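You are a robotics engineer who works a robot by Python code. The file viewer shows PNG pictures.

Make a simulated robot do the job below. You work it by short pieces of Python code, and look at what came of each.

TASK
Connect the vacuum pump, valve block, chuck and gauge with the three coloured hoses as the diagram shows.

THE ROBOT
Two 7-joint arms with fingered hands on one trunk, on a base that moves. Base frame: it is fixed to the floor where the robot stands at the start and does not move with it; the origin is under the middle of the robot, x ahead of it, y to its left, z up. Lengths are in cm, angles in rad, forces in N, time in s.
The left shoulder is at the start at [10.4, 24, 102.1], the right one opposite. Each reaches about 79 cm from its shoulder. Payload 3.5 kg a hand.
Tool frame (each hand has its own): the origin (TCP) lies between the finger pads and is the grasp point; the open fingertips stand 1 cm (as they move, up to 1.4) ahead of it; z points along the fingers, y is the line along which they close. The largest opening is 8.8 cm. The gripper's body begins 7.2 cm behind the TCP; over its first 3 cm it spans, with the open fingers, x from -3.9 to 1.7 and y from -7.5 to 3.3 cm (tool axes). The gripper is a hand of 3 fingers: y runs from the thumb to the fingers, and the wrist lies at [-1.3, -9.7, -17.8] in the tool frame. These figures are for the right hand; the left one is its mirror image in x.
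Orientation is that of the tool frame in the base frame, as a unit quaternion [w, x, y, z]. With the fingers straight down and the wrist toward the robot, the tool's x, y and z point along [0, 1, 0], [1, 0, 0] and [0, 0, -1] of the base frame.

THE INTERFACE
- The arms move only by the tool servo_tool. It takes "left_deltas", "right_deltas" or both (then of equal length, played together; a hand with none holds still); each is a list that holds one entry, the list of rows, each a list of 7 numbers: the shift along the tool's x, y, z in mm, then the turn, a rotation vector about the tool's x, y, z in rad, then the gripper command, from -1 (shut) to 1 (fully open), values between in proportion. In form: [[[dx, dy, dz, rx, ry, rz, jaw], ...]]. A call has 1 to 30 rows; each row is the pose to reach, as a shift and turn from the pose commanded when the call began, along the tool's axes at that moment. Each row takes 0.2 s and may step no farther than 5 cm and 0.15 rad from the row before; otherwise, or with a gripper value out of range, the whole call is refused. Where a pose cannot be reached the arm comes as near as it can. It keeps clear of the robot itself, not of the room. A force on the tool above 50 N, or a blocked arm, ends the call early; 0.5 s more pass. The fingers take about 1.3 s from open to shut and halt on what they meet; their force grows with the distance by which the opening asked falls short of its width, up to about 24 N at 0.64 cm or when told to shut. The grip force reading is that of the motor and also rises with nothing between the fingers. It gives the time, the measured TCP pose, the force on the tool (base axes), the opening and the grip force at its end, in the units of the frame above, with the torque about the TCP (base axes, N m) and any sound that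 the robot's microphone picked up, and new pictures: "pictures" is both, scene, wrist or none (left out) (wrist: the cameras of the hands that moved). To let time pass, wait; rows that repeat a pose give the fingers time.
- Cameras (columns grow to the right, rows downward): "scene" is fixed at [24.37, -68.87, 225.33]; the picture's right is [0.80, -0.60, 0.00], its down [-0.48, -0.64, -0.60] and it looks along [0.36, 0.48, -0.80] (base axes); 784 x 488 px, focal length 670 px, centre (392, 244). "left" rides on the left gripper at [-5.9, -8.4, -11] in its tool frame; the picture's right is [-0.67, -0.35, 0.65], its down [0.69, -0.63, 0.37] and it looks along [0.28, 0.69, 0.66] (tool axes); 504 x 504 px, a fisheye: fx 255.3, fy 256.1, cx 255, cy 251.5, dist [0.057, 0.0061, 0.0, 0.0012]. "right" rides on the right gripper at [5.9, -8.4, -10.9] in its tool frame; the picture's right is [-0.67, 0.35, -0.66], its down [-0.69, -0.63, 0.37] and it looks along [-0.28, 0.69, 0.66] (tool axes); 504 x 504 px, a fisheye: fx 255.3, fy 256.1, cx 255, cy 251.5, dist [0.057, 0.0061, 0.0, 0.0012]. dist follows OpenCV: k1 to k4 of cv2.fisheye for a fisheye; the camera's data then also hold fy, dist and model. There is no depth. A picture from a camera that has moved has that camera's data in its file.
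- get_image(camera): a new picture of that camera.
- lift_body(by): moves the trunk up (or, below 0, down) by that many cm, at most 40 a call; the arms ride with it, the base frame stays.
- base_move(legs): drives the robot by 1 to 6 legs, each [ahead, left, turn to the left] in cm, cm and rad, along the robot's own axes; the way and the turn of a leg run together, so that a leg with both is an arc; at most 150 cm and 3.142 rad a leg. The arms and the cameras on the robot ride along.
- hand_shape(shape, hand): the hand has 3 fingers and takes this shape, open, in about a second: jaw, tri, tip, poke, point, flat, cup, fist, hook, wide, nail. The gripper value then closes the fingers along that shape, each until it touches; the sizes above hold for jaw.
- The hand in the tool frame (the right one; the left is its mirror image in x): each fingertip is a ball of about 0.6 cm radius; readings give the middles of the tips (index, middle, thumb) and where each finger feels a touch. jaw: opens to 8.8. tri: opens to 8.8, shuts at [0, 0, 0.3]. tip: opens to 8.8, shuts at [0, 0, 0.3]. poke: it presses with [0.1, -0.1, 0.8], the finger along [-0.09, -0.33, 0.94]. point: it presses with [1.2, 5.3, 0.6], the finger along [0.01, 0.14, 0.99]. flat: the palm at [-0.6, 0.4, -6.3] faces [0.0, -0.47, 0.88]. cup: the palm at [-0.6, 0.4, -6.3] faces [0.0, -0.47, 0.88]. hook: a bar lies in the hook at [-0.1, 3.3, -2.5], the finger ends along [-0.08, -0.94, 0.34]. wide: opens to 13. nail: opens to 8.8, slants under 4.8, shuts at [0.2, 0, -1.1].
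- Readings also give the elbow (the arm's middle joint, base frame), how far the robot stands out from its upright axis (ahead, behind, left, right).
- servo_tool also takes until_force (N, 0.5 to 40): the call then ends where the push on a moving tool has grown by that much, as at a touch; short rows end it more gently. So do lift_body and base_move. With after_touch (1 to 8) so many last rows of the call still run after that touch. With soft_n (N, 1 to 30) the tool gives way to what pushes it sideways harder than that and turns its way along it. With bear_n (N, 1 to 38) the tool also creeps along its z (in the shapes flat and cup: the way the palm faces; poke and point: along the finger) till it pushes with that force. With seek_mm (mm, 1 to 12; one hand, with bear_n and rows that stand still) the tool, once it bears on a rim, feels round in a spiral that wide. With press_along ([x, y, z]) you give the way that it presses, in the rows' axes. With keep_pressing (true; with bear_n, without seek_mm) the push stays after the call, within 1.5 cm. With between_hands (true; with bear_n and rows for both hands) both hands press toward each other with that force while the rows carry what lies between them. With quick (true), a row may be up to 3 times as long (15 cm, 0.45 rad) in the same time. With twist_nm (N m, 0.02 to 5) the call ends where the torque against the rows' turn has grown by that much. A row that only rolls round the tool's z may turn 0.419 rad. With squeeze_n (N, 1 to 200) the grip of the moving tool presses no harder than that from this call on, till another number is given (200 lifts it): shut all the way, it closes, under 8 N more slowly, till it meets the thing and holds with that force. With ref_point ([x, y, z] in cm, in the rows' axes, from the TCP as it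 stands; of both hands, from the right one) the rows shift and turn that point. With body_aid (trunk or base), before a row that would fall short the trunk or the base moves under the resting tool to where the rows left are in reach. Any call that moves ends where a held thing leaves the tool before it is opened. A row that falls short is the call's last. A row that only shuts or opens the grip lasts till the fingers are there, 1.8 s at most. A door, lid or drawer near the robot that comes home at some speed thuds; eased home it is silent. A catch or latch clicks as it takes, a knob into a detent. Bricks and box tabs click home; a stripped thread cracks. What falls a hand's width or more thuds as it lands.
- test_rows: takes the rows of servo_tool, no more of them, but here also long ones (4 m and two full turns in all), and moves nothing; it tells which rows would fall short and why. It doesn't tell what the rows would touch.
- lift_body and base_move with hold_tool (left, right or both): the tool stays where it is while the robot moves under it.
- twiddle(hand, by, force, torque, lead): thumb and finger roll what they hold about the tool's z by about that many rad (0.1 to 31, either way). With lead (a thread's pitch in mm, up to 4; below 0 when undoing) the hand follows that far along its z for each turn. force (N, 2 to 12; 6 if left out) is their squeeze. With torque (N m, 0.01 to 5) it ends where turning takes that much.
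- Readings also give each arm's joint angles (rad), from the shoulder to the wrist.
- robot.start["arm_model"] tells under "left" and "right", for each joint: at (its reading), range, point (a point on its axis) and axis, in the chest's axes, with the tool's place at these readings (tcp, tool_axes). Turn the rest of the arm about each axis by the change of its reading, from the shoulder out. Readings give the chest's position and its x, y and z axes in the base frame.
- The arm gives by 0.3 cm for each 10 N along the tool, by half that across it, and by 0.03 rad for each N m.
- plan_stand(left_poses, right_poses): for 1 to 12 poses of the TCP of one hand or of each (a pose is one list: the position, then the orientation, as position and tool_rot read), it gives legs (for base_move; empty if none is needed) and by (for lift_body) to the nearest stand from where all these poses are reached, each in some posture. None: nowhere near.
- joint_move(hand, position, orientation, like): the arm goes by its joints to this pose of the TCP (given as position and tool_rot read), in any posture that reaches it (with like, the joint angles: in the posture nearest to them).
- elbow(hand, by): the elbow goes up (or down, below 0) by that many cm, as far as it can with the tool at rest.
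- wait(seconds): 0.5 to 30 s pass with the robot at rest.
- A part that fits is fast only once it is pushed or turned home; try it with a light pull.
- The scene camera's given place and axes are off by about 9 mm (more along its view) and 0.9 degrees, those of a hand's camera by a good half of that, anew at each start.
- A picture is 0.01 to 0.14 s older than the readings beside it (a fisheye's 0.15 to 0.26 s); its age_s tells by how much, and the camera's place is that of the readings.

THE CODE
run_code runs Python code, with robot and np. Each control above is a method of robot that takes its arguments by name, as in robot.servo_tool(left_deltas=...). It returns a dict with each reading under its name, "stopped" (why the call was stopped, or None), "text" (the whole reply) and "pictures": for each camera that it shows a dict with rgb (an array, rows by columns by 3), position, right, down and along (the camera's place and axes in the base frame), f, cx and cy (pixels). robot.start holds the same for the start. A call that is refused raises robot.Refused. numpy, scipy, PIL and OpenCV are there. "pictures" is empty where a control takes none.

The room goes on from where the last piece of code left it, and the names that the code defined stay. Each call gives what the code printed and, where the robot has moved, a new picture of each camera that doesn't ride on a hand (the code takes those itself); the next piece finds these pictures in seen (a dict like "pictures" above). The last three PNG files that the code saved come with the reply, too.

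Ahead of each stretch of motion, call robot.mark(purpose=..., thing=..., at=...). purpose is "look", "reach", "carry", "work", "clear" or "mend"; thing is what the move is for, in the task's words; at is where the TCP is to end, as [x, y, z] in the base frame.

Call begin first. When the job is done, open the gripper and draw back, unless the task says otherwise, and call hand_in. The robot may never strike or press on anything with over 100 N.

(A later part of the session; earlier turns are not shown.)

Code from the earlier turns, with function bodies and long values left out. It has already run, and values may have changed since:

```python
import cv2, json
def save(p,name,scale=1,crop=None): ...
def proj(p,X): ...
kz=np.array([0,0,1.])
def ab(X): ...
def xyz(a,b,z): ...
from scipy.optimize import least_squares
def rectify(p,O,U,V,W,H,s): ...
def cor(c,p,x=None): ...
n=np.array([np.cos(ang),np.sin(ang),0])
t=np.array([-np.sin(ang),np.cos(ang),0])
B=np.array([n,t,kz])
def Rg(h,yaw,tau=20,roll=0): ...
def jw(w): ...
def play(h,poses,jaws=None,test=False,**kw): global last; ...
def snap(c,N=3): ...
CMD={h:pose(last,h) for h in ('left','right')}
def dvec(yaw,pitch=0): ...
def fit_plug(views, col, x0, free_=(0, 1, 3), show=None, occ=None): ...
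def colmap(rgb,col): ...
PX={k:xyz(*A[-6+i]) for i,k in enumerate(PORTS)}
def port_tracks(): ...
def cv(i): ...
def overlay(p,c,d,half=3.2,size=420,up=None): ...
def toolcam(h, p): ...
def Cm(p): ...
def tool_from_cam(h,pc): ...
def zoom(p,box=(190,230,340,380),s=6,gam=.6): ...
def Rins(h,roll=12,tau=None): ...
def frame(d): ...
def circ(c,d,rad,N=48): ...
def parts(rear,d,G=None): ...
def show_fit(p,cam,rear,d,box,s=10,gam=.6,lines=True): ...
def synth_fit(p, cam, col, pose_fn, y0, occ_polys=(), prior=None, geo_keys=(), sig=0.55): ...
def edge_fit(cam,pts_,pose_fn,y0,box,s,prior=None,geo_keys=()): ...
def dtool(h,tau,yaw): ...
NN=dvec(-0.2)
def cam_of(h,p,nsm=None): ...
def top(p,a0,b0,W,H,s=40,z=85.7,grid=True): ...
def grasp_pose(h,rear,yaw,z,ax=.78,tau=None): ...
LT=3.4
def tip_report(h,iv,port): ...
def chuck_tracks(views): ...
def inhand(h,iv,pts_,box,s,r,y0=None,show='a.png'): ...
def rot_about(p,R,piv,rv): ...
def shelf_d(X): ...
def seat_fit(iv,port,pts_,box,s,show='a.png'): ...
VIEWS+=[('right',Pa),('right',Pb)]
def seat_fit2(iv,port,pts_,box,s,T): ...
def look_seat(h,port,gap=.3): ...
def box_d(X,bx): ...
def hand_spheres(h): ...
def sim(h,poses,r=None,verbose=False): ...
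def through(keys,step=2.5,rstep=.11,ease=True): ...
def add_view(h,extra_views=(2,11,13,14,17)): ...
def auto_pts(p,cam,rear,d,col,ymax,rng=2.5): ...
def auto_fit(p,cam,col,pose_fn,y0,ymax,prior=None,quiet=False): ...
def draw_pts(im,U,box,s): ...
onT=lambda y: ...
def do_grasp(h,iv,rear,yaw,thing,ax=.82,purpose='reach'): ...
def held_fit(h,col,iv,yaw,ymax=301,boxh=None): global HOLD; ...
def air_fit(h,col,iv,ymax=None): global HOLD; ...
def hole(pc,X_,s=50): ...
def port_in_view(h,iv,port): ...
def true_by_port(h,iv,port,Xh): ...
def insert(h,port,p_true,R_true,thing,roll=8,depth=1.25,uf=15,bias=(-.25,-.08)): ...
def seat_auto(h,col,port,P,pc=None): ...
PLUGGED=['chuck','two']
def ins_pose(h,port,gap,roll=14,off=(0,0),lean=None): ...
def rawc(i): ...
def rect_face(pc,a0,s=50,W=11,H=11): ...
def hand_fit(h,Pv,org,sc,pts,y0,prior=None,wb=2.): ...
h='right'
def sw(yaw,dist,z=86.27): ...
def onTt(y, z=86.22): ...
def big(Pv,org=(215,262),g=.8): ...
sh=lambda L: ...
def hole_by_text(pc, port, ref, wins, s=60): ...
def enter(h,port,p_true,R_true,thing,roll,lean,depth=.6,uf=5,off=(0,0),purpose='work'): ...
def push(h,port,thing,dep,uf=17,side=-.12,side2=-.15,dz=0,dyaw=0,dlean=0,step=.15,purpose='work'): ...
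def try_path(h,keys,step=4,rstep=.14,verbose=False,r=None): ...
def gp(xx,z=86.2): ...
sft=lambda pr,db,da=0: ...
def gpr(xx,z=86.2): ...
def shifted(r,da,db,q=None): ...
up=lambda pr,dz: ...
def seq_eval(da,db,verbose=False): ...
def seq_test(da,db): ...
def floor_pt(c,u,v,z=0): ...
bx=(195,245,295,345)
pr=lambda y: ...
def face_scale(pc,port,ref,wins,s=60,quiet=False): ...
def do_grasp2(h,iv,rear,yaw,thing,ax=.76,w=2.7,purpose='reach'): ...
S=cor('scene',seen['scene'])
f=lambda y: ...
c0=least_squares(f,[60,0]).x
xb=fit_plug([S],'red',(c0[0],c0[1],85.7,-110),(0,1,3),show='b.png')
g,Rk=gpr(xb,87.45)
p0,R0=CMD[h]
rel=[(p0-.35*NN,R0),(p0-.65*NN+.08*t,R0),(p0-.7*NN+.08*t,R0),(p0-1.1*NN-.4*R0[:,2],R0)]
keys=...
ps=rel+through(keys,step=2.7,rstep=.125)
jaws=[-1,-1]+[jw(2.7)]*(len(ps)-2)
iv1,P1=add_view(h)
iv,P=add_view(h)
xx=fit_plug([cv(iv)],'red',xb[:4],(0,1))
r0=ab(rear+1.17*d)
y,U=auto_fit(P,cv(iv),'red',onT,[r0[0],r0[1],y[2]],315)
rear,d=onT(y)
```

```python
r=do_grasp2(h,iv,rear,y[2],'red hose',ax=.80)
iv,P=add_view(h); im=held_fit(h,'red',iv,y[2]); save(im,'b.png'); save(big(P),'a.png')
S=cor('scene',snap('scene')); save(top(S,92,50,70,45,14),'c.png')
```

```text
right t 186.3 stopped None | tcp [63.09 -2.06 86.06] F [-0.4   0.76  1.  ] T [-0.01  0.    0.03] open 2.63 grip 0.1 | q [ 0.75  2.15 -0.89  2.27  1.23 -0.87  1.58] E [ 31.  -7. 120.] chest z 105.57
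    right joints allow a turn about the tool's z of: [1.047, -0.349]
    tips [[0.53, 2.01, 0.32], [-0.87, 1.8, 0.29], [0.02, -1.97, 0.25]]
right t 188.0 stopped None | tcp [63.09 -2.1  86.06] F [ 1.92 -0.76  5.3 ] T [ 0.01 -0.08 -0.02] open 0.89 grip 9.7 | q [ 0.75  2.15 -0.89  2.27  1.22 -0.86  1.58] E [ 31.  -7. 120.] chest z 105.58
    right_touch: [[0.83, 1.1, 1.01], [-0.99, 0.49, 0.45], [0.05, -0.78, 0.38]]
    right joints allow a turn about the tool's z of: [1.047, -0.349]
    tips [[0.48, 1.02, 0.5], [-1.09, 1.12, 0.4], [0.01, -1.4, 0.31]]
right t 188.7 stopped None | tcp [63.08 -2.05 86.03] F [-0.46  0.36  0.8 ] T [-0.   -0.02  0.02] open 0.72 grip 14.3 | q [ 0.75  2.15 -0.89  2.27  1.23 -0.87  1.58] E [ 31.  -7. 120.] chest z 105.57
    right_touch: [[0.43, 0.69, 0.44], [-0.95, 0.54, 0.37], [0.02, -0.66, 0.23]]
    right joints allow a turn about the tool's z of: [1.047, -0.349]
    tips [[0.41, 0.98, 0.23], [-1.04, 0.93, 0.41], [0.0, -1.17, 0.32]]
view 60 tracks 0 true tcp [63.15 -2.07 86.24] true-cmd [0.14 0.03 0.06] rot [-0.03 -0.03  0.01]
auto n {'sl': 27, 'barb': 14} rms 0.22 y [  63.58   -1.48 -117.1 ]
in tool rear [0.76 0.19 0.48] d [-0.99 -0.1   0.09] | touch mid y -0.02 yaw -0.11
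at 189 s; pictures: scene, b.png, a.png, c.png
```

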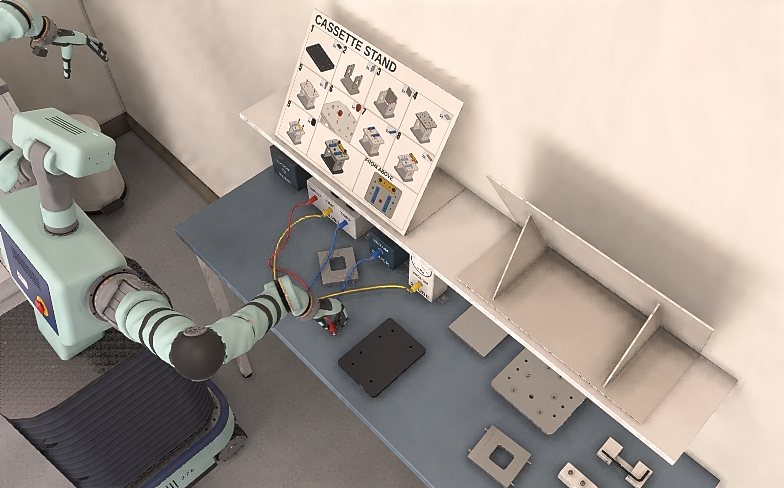

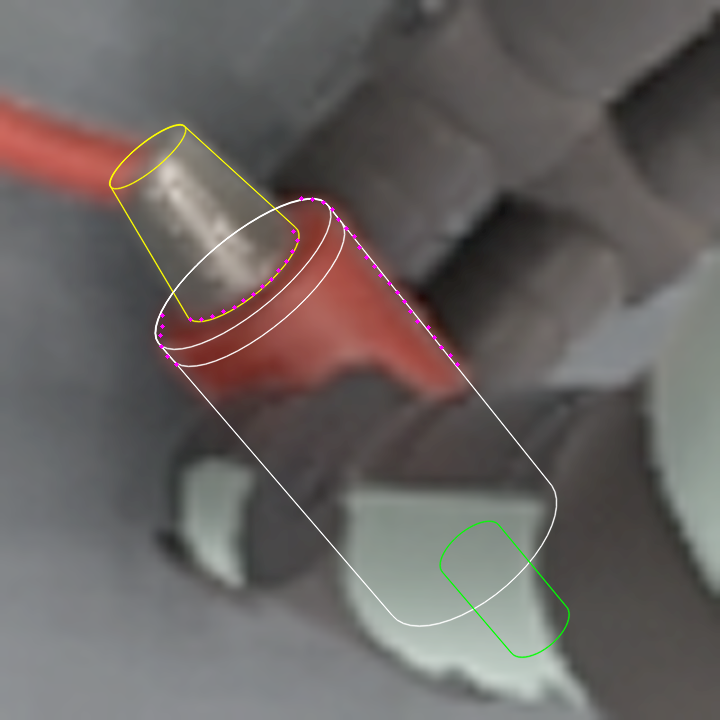

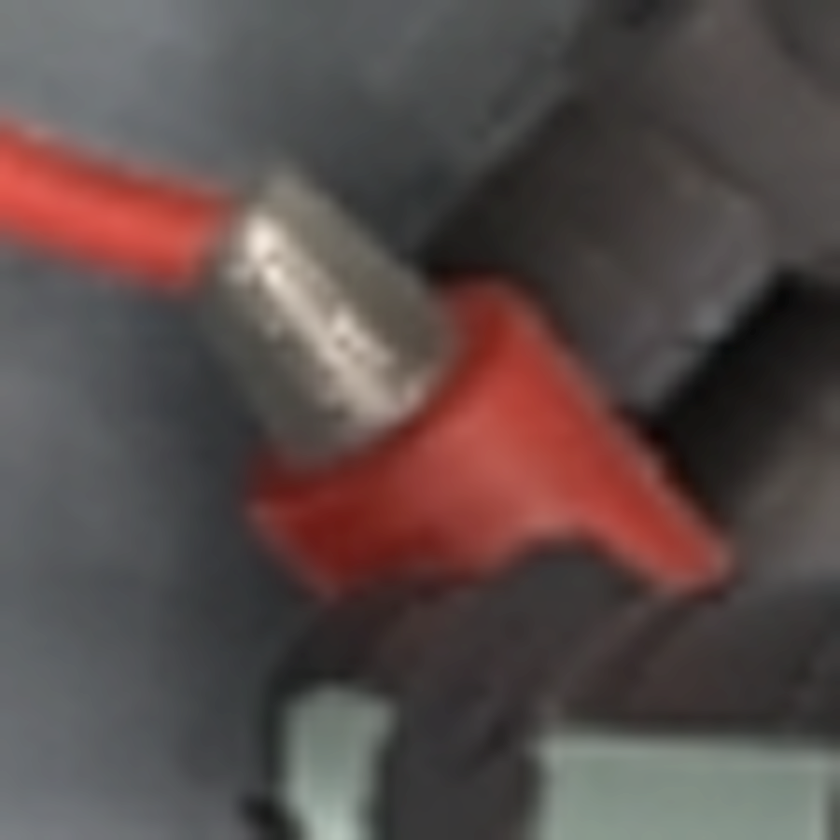

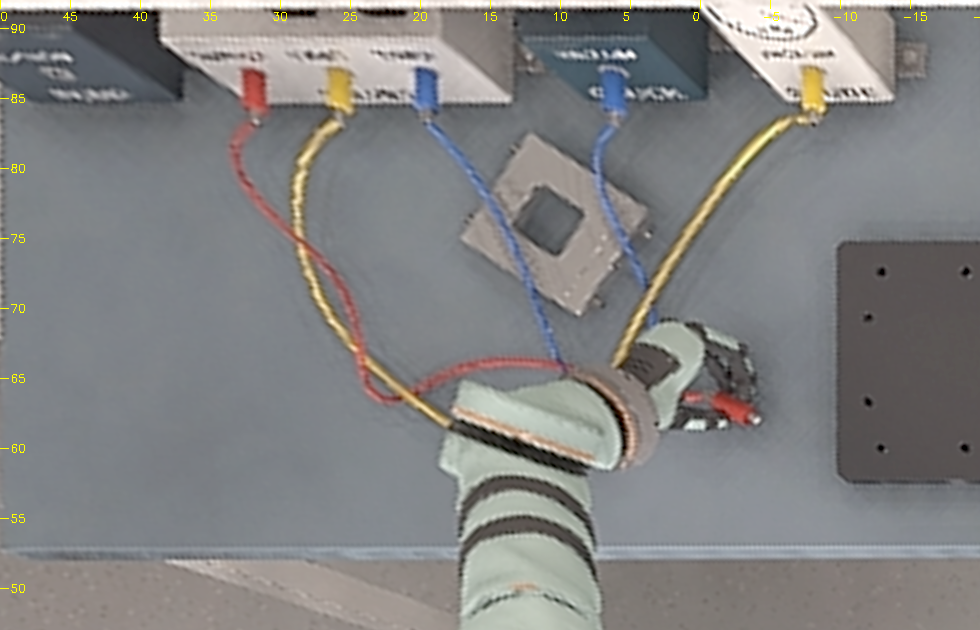

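```python
HOLD=dict(rear=np.array([.76,.08,.38]),d=dtool(h,6.5,-4))
pe,Re=ins_pose(h,'pump',3.9,14,lean=1)
p0,R0=CMD[h]
keys=[(p0+.5*kz,R0),(xyz(61.5,-2.2,90),Rg(h,-105,5,0)),(xyz(57,2.5,96),Rg(h,-75,5,0)),(xyz(54.5,13,99),Rg(h,-38,5,2)),(xyz(56,27,98),Rg(h,-8,5,6)),(xyz(63,38.5,94.5),Rg(h,3,5,10)),(xyz(72,42.5,91),Rg(h,4,6,14)),(pe,Re)]
ps=[keys[0]]+through(keys,step=3.0,rstep=.125); print(len(ps))
sim(h,ps,verbose=True); tr=play(h,ps[:30],-1,test=True)
```

```text
28
[63.  -2.1 86.7] W [ 54.   2. 104.] E [ 31.  -6. 119.] [ 0.75  2.17 -0.88  2.27  1.27 -0.87  1.56] clr 17.9 (np.float64(18.41), 'chuck', 5, 0)
[62.4 -2.2 88.2] W [ 53.   1. 106.] E [ 30.  -5. 121.] [ 0.77  2.24 -0.89  2.28  1.32 -0.78  1.44] clr 18.0 (np.float64(19.07), 'chuck', 5, 1)
[61.2 -2.1 90.6] W [ 52.   0. 108.] E [ 27.  -4. 123.] [ 0.82  2.36 -0.94  2.29  1.45 -0.63  1.16] clr 18.4 (np.float64(20.35), 'gauge', 7, 2)
[60.  -1.5 92.2] W [ 50.  -0. 110.] E [ 25.  -3. 124.] [ 0.9   2.43 -1.    2.31  1.64 -0.55  0.84] clr 18.8 (np.float64(21.35), 'chuck', 7, 3)
[58.8 -0.3 93.8] W [ 49.  -0. 112.] E [ 23.  -2. 124.] [ 1.04  2.47 -1.07  2.34  1.86 -0.56  0.52] clr 19.4 (np.float64(22.57), 'chuck', 7, 4)
[57.7  1.2 95.1] W [ 48.   0. 113.] E [ 21.  -2. 123.] [ 1.18  2.5  -1.13  2.36  2.05 -0.63  0.28] clr 20.0 (np.float64(23.84), 'chuck', 7, 5)
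[56.9  2.7 96.1] W [ 48.   0. 114.] E [ 20.  -3. 121.] [ 1.29  2.51 -1.17  2.37  2.19 -0.71  0.11] clr 20.4 (np.float64(24.8), 'disc', 7, 6)
[56.2  4.4 96.9] W [ 47.   1. 115.] E [ 19.  -3. 120.] [ 1.38  2.51 -1.19  2.39  2.31 -0.78 -0.03] clr 20.7 (np.float64(25.67), 'disc', 7, 7)
[55.6  6.3 97.7] W [ 47.   2. 115.] E [ 19.  -4. 119.] [ 1.46  2.5  -1.2   2.41  2.41 -0.85 -0.13] clr 20.9 (np.float64(26.55), 'disc', 7, 8)
[55.   8.5 98.4] W [ 47.   3. 116.] E [ 19.  -4. 119.] [ 1.51  2.48 -1.19  2.43  2.49 -0.91 -0.21] clr 21.0 (np.float64(27.41), 'disc', 7, 9)
[54.7 10.7 98.8] W [ 47.   4. 116.] E [ 20.  -5. 118.] [ 1.56  2.45 -1.18  2.45  2.55 -0.95 -0.27] clr 20.8 (np.float64(28.18), 'valves', 8, 10)
[54.5 12.9 99. ] W [ 48.   5. 116.] E [ 21.  -6. 118.] [ 1.59  2.39 -1.17  2.46  2.6  -0.99 -0.32] clr 20.4 (np.float64(28.48), 'valves', 8, 11)
[54.6 15.8 98.9] W [ 49.   7. 116.] E [ 23.  -6. 117.] [ 1.61  2.31 -1.14  2.48  2.61 -0.98 -0.33] clr 19.8 (np.float64(28.57), 'valves', 8, 12)
[54.8 18.8 98.8] W [ 50.   9. 116.] E [ 26.  -7. 118.] [ 1.52  2.22 -1.03  2.49  2.62 -0.93 -0.36] clr 19.0 (np.float64(28.5), 'valves', 8, 13)
[55.1 21.7 98.6] W [ 51.  11. 116.] E [ 30.  -8. 117.] [ 1.47  2.1  -0.94  2.49  2.59 -0.92 -0.34] clr 18.1 (np.float64(28.24), 'valves', 9, 14)
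[55.6 24.7 98.3] W [ 53.  14. 115.] E [ 34.  -8. 116.] [ 1.48  1.95 -0.92  2.48  2.53 -0.94 -0.29] clr 16.8 (np.float64(27.87), 'valves', 9, 15)
[56.1 27.6 97.9] W [ 54.  16. 115.] E [ 38.  -8. 114.] [ 1.51  1.79 -0.93  2.45  2.46 -0.96 -0.24] clr 15.3 (np.float64(27.39), 'valves', 9, 16)
[57.1 30.4 97.4] W [ 56.  19. 114.] E [ 42.  -7. 113.] [ 1.54  1.65 -0.96  2.43  2.36 -0.96 -0.15] clr 13.9 (np.float64(26.42), 'valves', 9, 17)
[58.4 32.9 96.7] W [ 58.  21. 113.] E [ 46.  -5. 112.] [ 1.56  1.52 -1.    2.37  2.27 -0.96 -0.1 ] clr 12.2 (np.float64(24.97), 'pump', 9, 18)
[60.  35.3 95.9] W [ 60.  23. 112.] E [ 49.  -4. 110.] [ 1.57  1.4  -1.03  2.3   2.21 -0.96 -0.1 ] clr 10.3 (np.float64(23.23), 'pump', 9, 19)
[61.9 37.5 95. ] W [ 62.  25. 111.] E [ 52.  -2. 109.] [ 1.57  1.28 -1.06  2.21  2.19 -0.97 -0.14] clr 8.2 (np.float64(21.4), 'pump', 9, 20)
[64.  39.3 94. ] W [ 64.  26. 110.] E [ 53.   0. 108.] [ 1.56  1.19 -1.07  2.11  2.18 -0.97 -0.2 ] clr 6.3 (np.float64(18.8), 'motor', 3, 21)
[66.4 40.8 93. ] W [ 67.  28. 108.] E [ 55.   2. 106.] [ 1.55  1.11 -1.08  2.01  2.17 -0.97 -0.26] clr 4.9 (np.float64(16.12), 'motor', 3, 22)
[68.9 41.9 91.9] W [ 69.  29. 107.] E [ 56.   3. 105.] [ 1.53  1.03 -1.08  1.89  2.18 -0.98 -0.34] clr 4.0 (np.float64(13.38), 'motor', 3, 23)
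[71.7 42.5 91.1] W [ 72.  29. 106.] E [ 57.   5. 104.] [ 1.51  0.96 -1.07  1.76  2.22 -1.   -0.43] clr 3.5 (np.float64(10.57), 'motor', 3, 24)
[74.6 42.5 90.5] W [ 75.  29. 105.] E [ 58.   6. 103.] [ 1.5   0.91 -1.05  1.64  2.25 -1.04 -0.52] clr 3.6 (np.float64(7.92), 'motor', 3, 25)
[77.  42.5 90.1] W [ 77.  29. 105.] E [ 58.   7. 103.] [ 1.51  0.86 -1.04  1.53  2.27 -1.08 -0.58] clr 3.9 (np.float64(5.81), 'motor', 3, 26)
[78.2 42.5 89.9] W [ 78.  29. 105.] E [ 58.   8. 102.] [ 1.51  0.84 -1.04  1.47  2.28 -1.09 -0.61] clr 4.0 (np.float64(4.76), 'motor', 3, 27)
sim: rows 28 shelf 3.5 box (np.float64(4.76), 'motor', 3, 27) other arm 36.2 ik 0.00 elbow zmin 102 jmargin 0.02 end E [ 58.   8. 102.] W [ 78.  29. 105.] q [ 1.51  0.84 -1.04  1.47  2.28 -1.09 -0.61]
28 every row is in reach
right fingertips at the last pose, as now bent (base frame): [[71.3, 53.5, 89.9], [72.7, 53.7, 89.9], [72.1, 51.6, 89.4]]
at 189 s; pictures: scene
```

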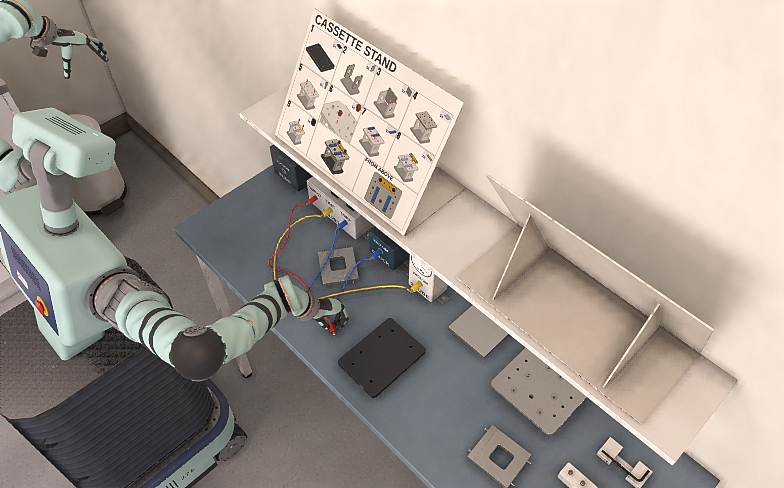

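```python
robot.mark(purpose='carry',thing='red hose',at=pe.round(1).tolist())
r=play(h,ps[:18],-1); rest=ps[18:]
iv2,P=add_view(h); save(P['rgb'],'a.png'); S=cor('scene',snap('scene')); save(top(S,92,50,70,45,14),'b.png')
```

```text
right t 192.9 stopped None | tcp [56.96 30.29 97.43] F [-0.87 -0.49  0.5 ] T [-0.   -0.02  0.01] open 0.71 grip 13.8 | q [ 1.56  1.66 -0.98  2.44  2.35 -0.94 -0.15] E [ 42.  -7. 114.] chest z 105.56
    right_touch: [[0.47, 0.75, 0.44], [-0.88, 0.41, 0.34], [-0.12, -0.68, 0.26]]
    right joints allow a turn about the tool's z of: [0.175, -0.873]
    tips [[0.41, 0.98, 0.23], [-1.04, 0.93, 0.41], [-0.02, -1.09, 0.26]]
view 61 tracks 7 true tcp [57.05 30.5  97.36] true-cmd [-0.03  0.14 -0.03] rot [-0.15 -0.12 -0.16]
at 193 s; pictures: scene, a.png, b.png
```

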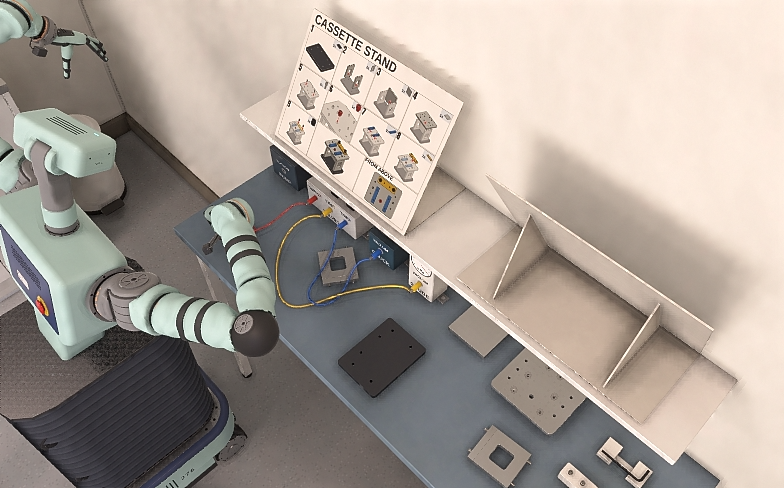

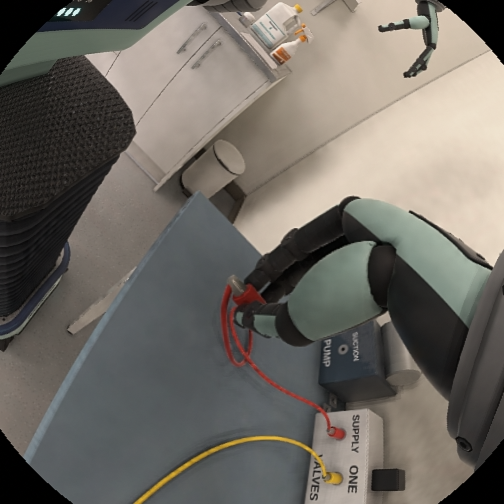

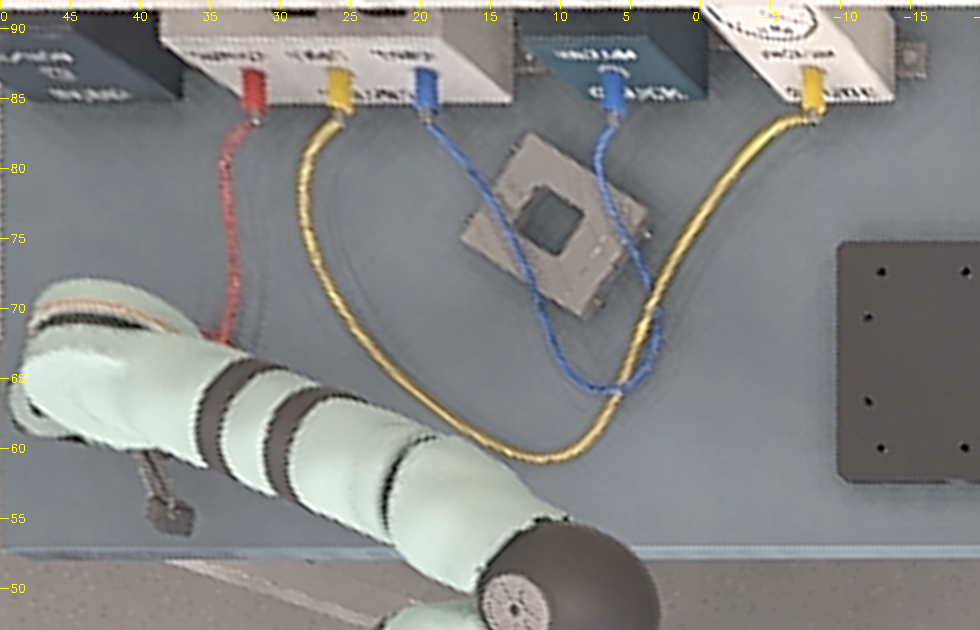

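```python
r=play(h,rest,-1)
iv,P=add_view(h)
Xh,im2=port_in_view(h,iv,'pump'); save(im2,'c.png'); save(np.hstack([big(VIEWS[56][1]),big(P)]),'a.png'); save(P['rgb'],'b.png')
```

```text
right t 196.0 stopped None | tcp [78.1  42.73 89.97] F [-0.08 -0.59 -0.1 ] T [ 0.03  0.01 -0.03] open 0.71 grip 13.7 | q [ 1.52  0.85 -1.06  1.48  2.29 -1.08 -0.62] E [ 58.   8. 103.] chest z 105.49
    right_touch: [[0.51, 0.73, 0.21], [-0.91, 0.6, 0.37], [-0.02, -0.8, 0.32]]
    right joints allow a turn about the tool's z of: [0.524, -1.571]
    tips [[0.41, 0.98, 0.23], [-1.04, 0.93, 0.41], [-0.02, -1.09, 0.26]]
view 62 tracks 0 true tcp [78.26 42.75 90.03] true-cmd [0.06 0.22 0.08] rot [0.15 0.1  0.14]
hole seen [84.79 42.64 89.74] map [84.79 42.64 89.56]
at 196 s; pictures: scene, c.png, a.png, b.png
```

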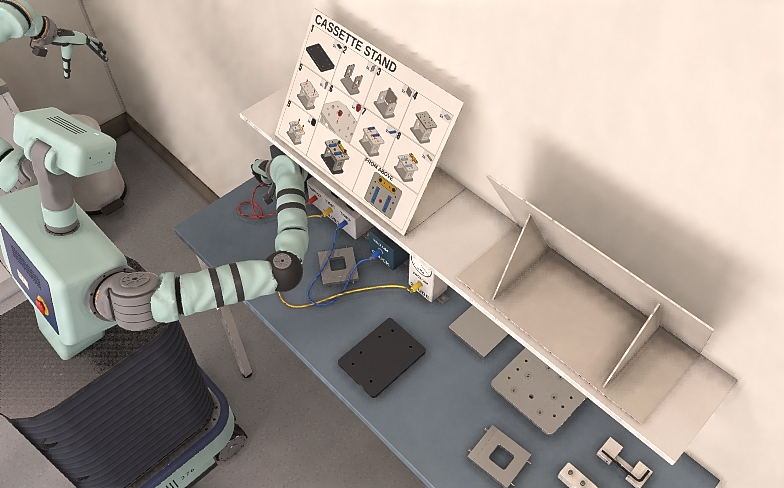

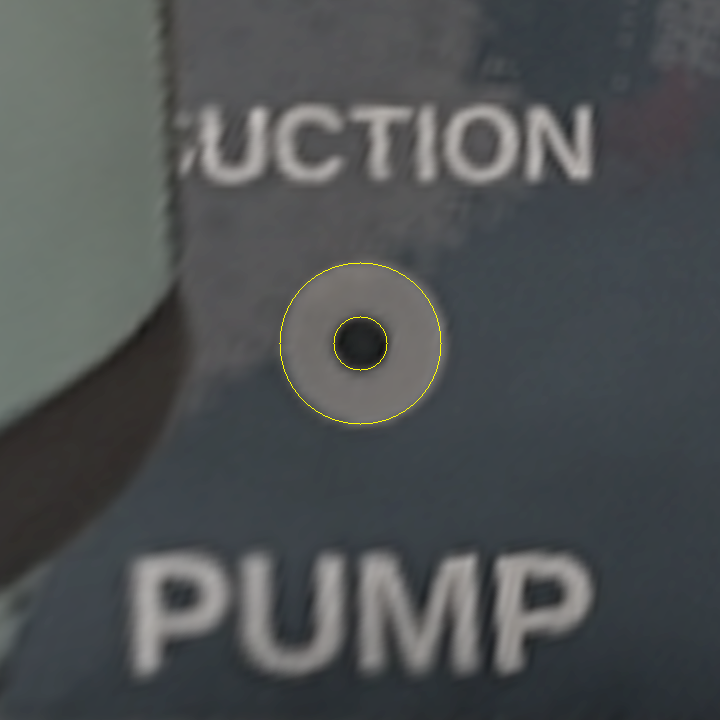

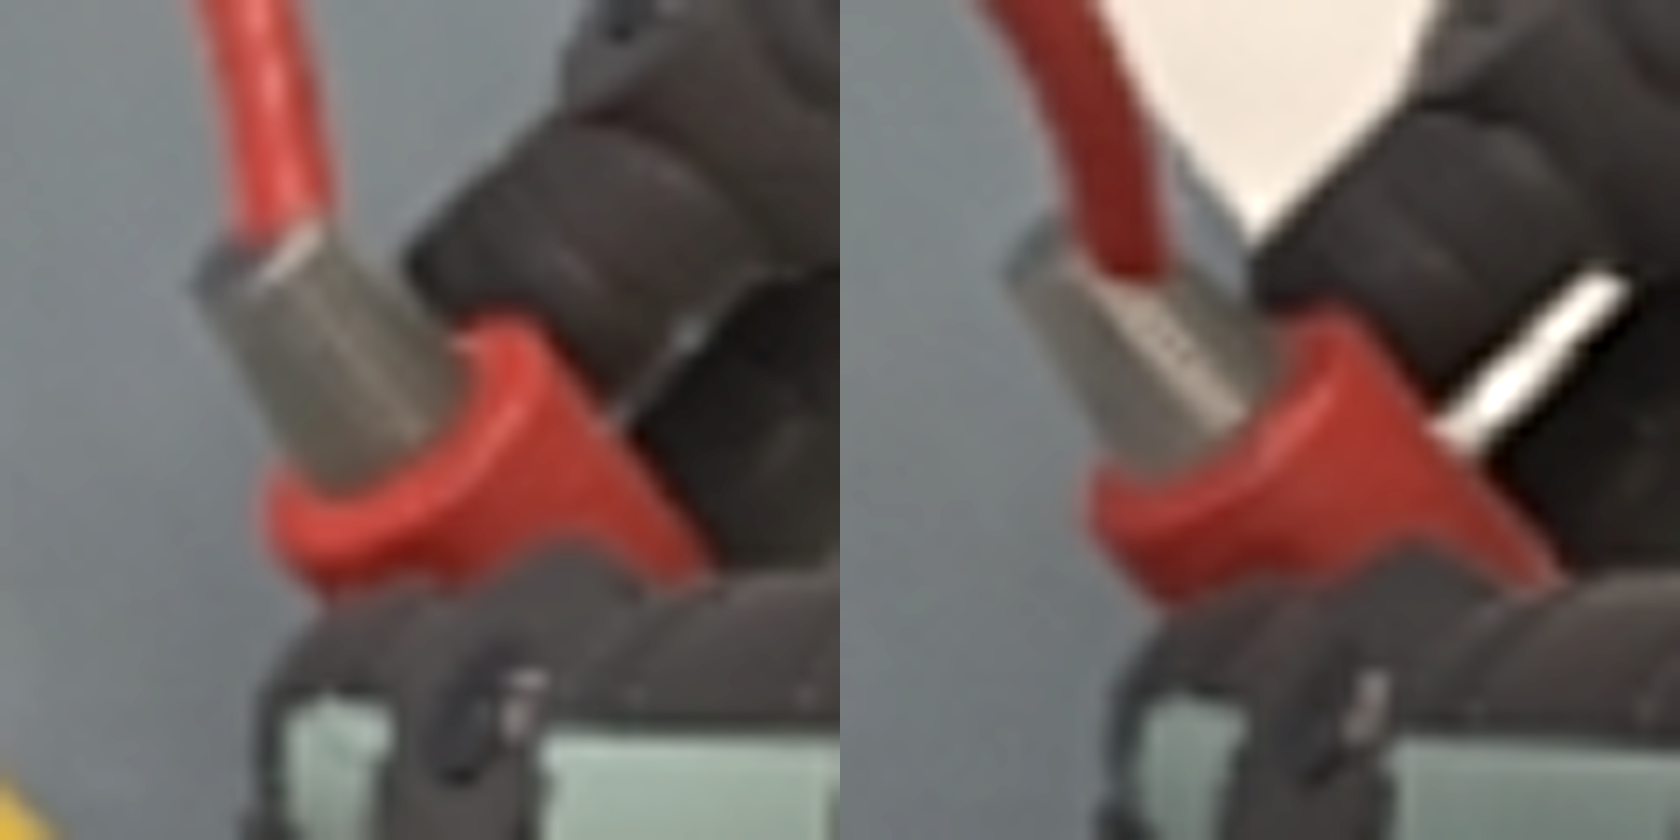

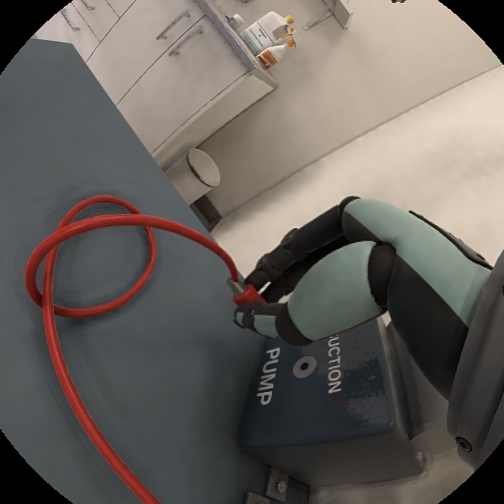

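```python
p62=dict(bend=[(228,237)],ring=sh([(1088,490),(1095,530),(1130,552),(1175,545),(1245,505),(1315,440),(1358,375),(1362,340),(1340,310),(1305,310),(1280,325)]),side=sh([(1395,375),(1480,475),(1562,580),(1120,565),(1160,603)]),base=sh([(1108,455),(1140,480),(1180,478),(1235,445),(1280,395),(1290,355)]))
r62,d62,i62=hand_fit(h,VIEWS[62][1],(215,262),14,p62,[.7,0,.4,5,-4],prior=lambda y:[(y[1]+abs(y[0])*np.radians(y[4])+.04)/.05])
H_=dict(HOLD); HOLD=dict(rear=r62,d=dtool(h,7,-3)); i2=air_fit(h,'red',iv); HOLD=H_
save(np.hstack([i62,i2]),'a.png')
W3=[(1.6,-.3,3.0,1.4),(-.3,-2.9,3.0,1.4),(1.1,-1.1,1.1,-1.1),(2.7,0,-2.1,-3.9),(0,-2.8,-2.1,-3.9)]
pc=rawc(62); print('raw tool',ab(tool_from_cam(h,pc)[0]),'hole',ab(hole(pc,PX['pump'])))
for ref in (61,13,11): 
    try: face_scale(pc,'pump',ref,W3)
    except Exception as e: print(ref,e)
def edge_h(pc,port,b0,b1,s=80):
    Xh=hole(pc,PX[port]); im=rectify(pc,Xh+b0*t-3.9*kz,-t,-kz,b0-b1,.9,s).astype(float).mean(-1).mean(1); g_=np.abs(np.gradient(cv2.GaussianBlur(im[:,None],(1,0),0,sigmaY=3)[:,0])); k=g_[8:-8].argmax()+8; return 3.9+k/s
print('port over bottom edge: pump',edge_h(pc,'pump',-1,-4),'one',edge_h(rawc(52),'one',0,-3),'sup',edge_h(rawc(56),'sup',2,0))
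save(cv2.resize(P['rgb'][180:340,10:190],None,fx=5,fy=5,interpolation=cv2.INTER_CUBIC),'b.png')
im=rectify(pc,PX['pump']+6*t+6.5*kz,-t,-kz,13,12,60); save(np.clip(255*(im/255.)**.5,0,255).astype(np.uint8),'c.png')
```

```text
y [ 0.73  0.03  0.4   6.84 -4.91  0.2 ] sd [0.03 0.04 0.06 1.04 0.95 0.12] rms 0.7117214619636538 tip [-2.63 -0.26  0.81]
auto n {'sl': 25, 'barb': 12} rms 0.50 y [ 0.74  0.07  0.43  1.3  -7.91]
in tool rear [0.74 0.07 0.43] d [-0.99 -0.14  0.02] tip [-2.62 -0.4   0.51] | touch mid y -0.07 yaw -5.2
raw tool [78.26 42.75 90.03] hole [84.79 42.64 89.74]
  skip (1.6, -0.3, 3.0, 1.4) 0.76709557
  skip (-0.3, -2.9, 3.0, 1.4) 0.7854706
ref 61 n 3 seen [84.79 42.63 89.74] scale -0.0081 res [0.01] -> [84.89 42.72 89.67]
  skip (1.6, -0.3, 3.0, 1.4) 0.70875853
  skip (-0.3, -2.9, 3.0, 1.4) 0.63212
  skip (1.1, -1.1, 1.1, -1.1) 0.7988418
  skip (2.7, 0, -2.1, -3.9) 0.30584472
  skip (0, -2.8, -2.1, -3.9) 0.73278224
13 1-dimensional array given. Array must be two-dimensional
  skip (1.6, -0.3, 3.0, 1.4) 0.55145824
  skip (-0.3, -2.9, 3.0, 1.4) 0.60136825
  skip (1.1, -1.1, 1.1, -1.1) 0.764811
  skip (2.7, 0, -2.1, -3.9) 0.5666304
  skip (0, -2.8, -2.1, -3.9) 0.5981684
11 1-dimensional array given. Array must be two-dimensional
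port over bottom edge: pump 4.65 one 4.2125 sup 4.225
at 196 s; pictures: a.png, b.png, c.png
```

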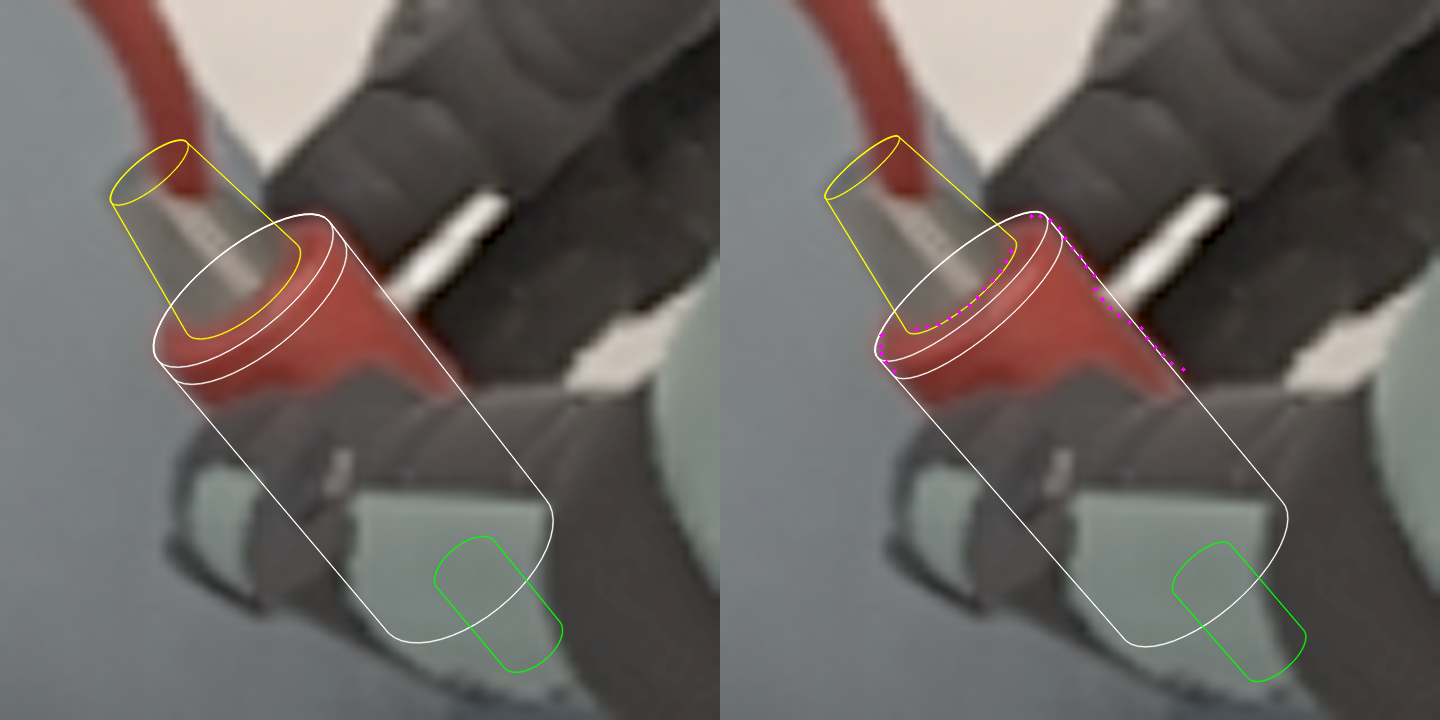

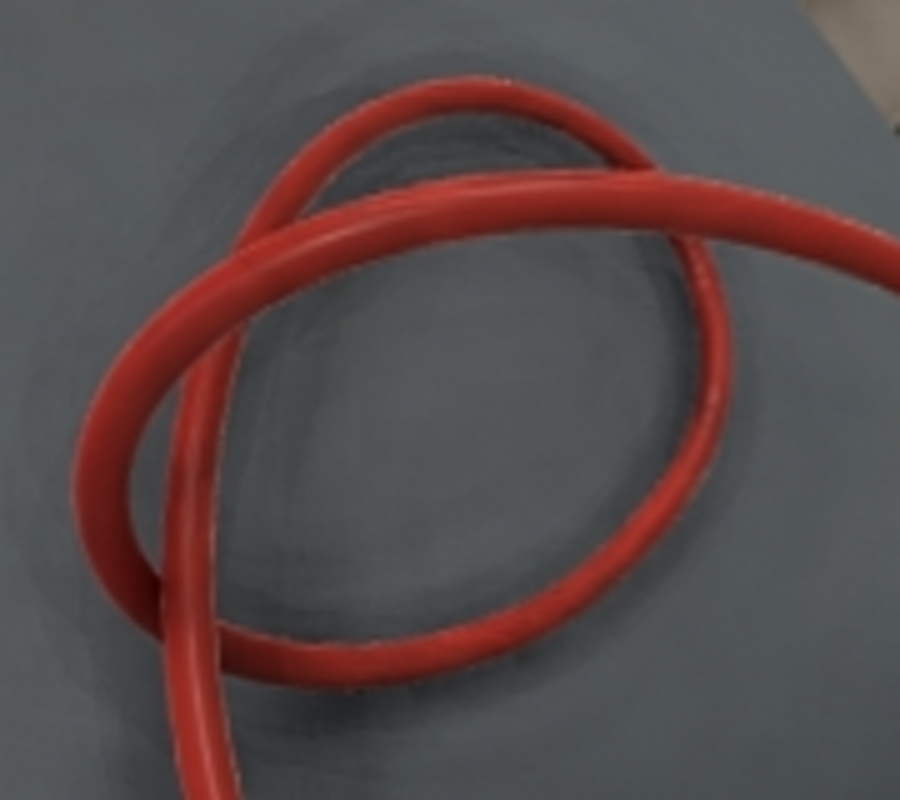

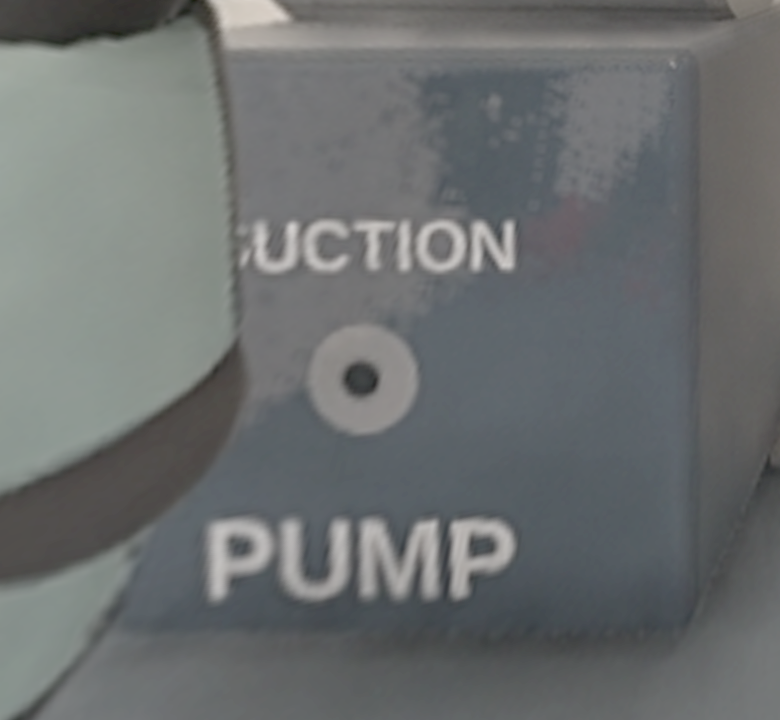

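```python
HOLD=dict(rear=np.array([.73,.05,.42]),d=dtool(h,5.0,-5.7)); print(HOLD['rear']+LT*HOLD['d'])
pt,Rt=tool_from_cam(h,pc); Xg=hole(pc,PX['pump']+.07*n); print(ab(Xg))
p_true=pt-(Xg-PX['pump'])
r=enter(h,'pump',p_true,Rt,'red hose',14,2,depth=.72,uf=6,off=(-.03,0))
iv,P=add_view(h); save(np.hstack([big(VIEWS[62][1]),big(P)]),'a.png')
```

```text
[-2.64 -0.29  0.71]
[84.86 42.7  89.7 ]
sim: rows 14 shelf 4.0 box (np.float64(0.43), 'motor', 3, 12) other arm 40.9 ik 0.00 elbow zmin 102 jmargin 0.44 end E [ 60.  12. 102.] W [ 83.  29. 105.] q [ 1.57  0.71 -1.03  1.16  2.42 -1.25 -0.77]
right t 199.6 stopped stopped in row 13 (right hand): the force on the tool changed by as much as was asked; the commanded pose now lies on the row's line, as far along as the tool got | tcp [82.55 42.6  90.1 ] F [-3.73 -0.01 -1.4 ] T [0.05 0.09 0.02] open 0.71 grip 14.0 | q [ 1.56  0.72 -1.02  1.19  2.4  -1.24 -0.75] E [ 59.  11. 103.] chest z 105.49
    right_touch: [[0.43, 0.65, 0.32], [-0.88, 0.53, 0.54], [-0.06, -0.75, 0.29]]
    right joints allow a turn about the tool's z of: [0.698, -0.698]
    stopped in row 13 (right hand): the force on the tool changed by as much as was asked; the commanded pose now lies on the row's line, as far along as the tool got
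    tips [[0.41, 0.98, 0.23], [-1.04, 0.93, 0.41], [-0.02, -1.09, 0.26]]
nominal tip - port [0.48 0.03 0.15] mean F [0. 0. 0.]
view 63 tracks 0 true tcp [82.54 42.48 90.05] true-cmd [-0.01 -0.12 -0.05] rot [ 0.05 -0.24 -0.04]
at 200 s; pictures: scene, a.png
```

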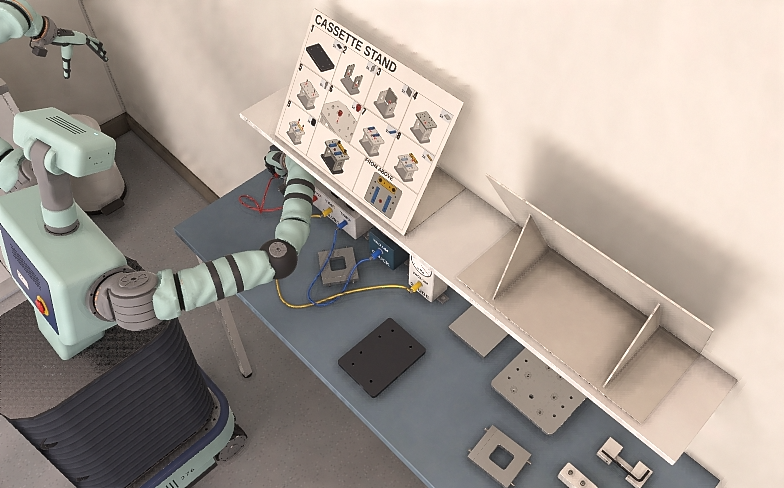

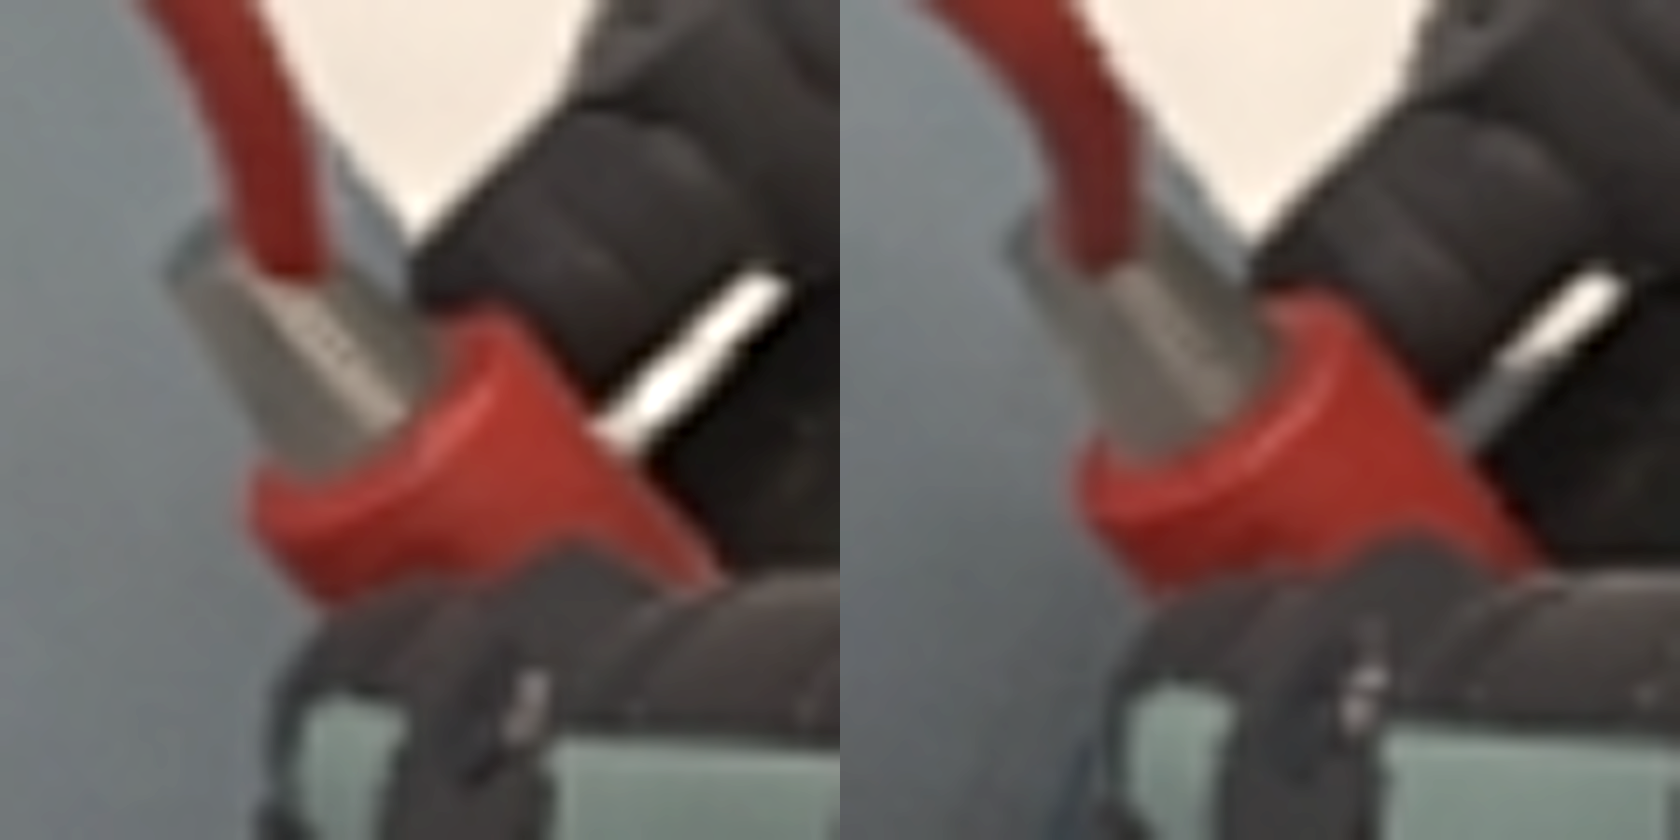

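```python
r=push(h,'pump','red hose',1.1,side=-.02,side2=-.08,dz=-.08,dyaw=0,dlean=2)
P=snap(h); save(np.hstack([big(VIEWS[63][1],(210,255)),big(P,(210,255))]),'a.png')
```

```text
sim: rows 10 shelf 3.9 box (np.float64(-0.27), 'pump', 9, 7) other arm 42.6 ik 0.00 elbow zmin 102 jmargin 0.46 end E [ 60.  12. 102.] W [ 83.  29. 105.] q [ 1.56  0.71 -1.01  1.14  2.39 -1.25 -0.79]
right t 201.9 stopped None | tcp [83.26 42.43 90.08] F [-11.02   0.56  -0.3 ] T [-0.02  0.03  0.02] open 0.54 grip 14.3 | q [ 1.56  0.71 -1.    1.16  2.39 -1.24 -0.79] E [ 60.  12. 103.] chest z 105.69
    right_touch: [[0.59, 0.81, 0.38], [-0.89, 0.54, 0.6], [0.1, -0.66, 0.35]]
    right joints allow a turn about the tool's z of: [0.698, -0.698]
    heard: snap
    tips [[0.56, 1.08, 0.43], [-1.04, 0.93, 0.41], [0.15, -0.88, 0.27]]
mean F [-11.46   1.51   0.07]
at 202 s; pictures: scene, a.png
```

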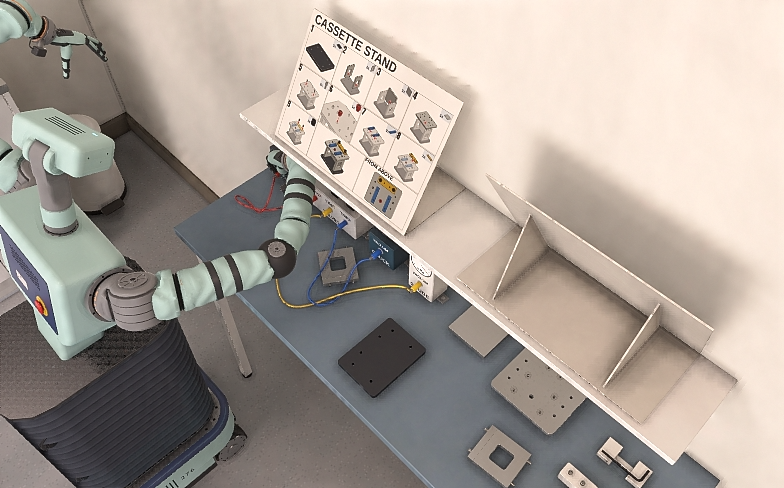

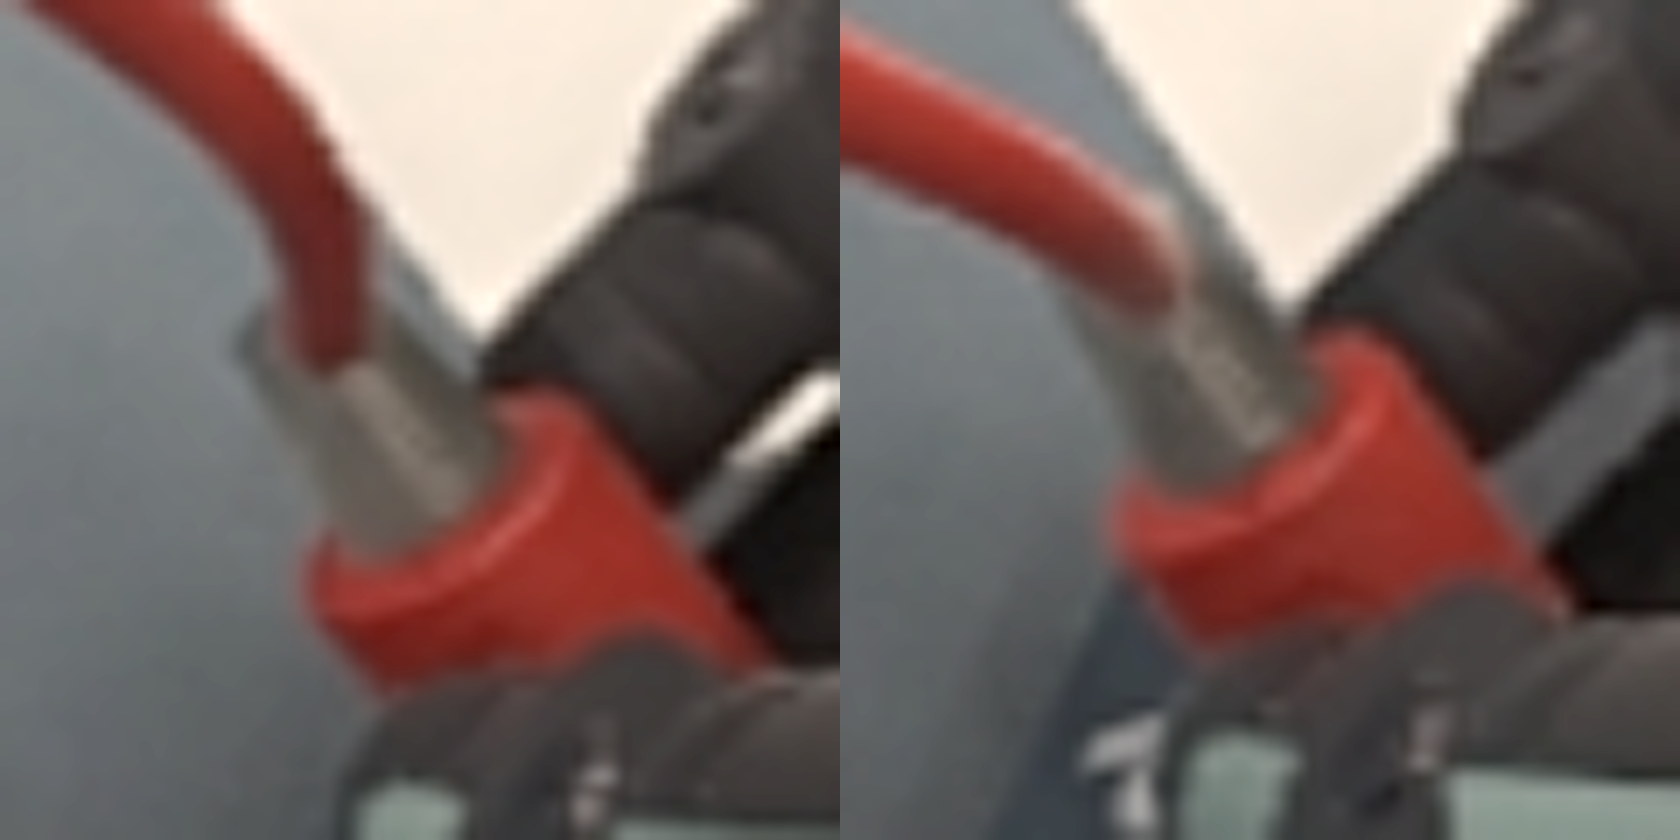

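```python
PLUGGED.append('pump')
p0,R0=CMD[h]
robot.mark(purpose='work',thing='red hose',at=(p0-.75*NN).round(1).tolist())
r=play(h,[(p0-.35*NN,R0),(p0-.75*NN,R0),(p0-.75*NN,R0),(p0-.75*NN,R0)],-1); print('mean F',B@np.array(r.get('right_mean force',[0,0,0])))
P=snap(h); save(P['rgb'],'a.png'); S=cor('scene',snap('scene')); save(cv2.resize(S['rgb'][130:250,210:350],None,fx=6,fy=6,interpolation=cv2.INTER_CUBIC),'b.png')
```

```text
right t 202.8 stopped None | tcp [83.   42.39 89.95] F [ 2.82  0.73 -0.6 ] T [ 0.04  0.01 -0.04] open 0.64 grip 13.6 | q [ 1.55  0.73 -1.    1.21  2.37 -1.22 -0.77] E [ 60.  11. 102.] chest z 105.61
    right_touch: [[0.63, 0.72, 0.42], [-0.94, 0.6, 0.49], [-0.13, -0.63, 0.37]]
    right joints allow a turn about the tool's z of: [0.698, -0.873]
    tips [[0.66, 0.95, 0.37], [-0.93, 0.96, 0.43], [-0.13, -0.98, 0.22]]
mean F [ 1.98  2.1  -0.09]
at 203 s; pictures: scene, a.png, b.png
```

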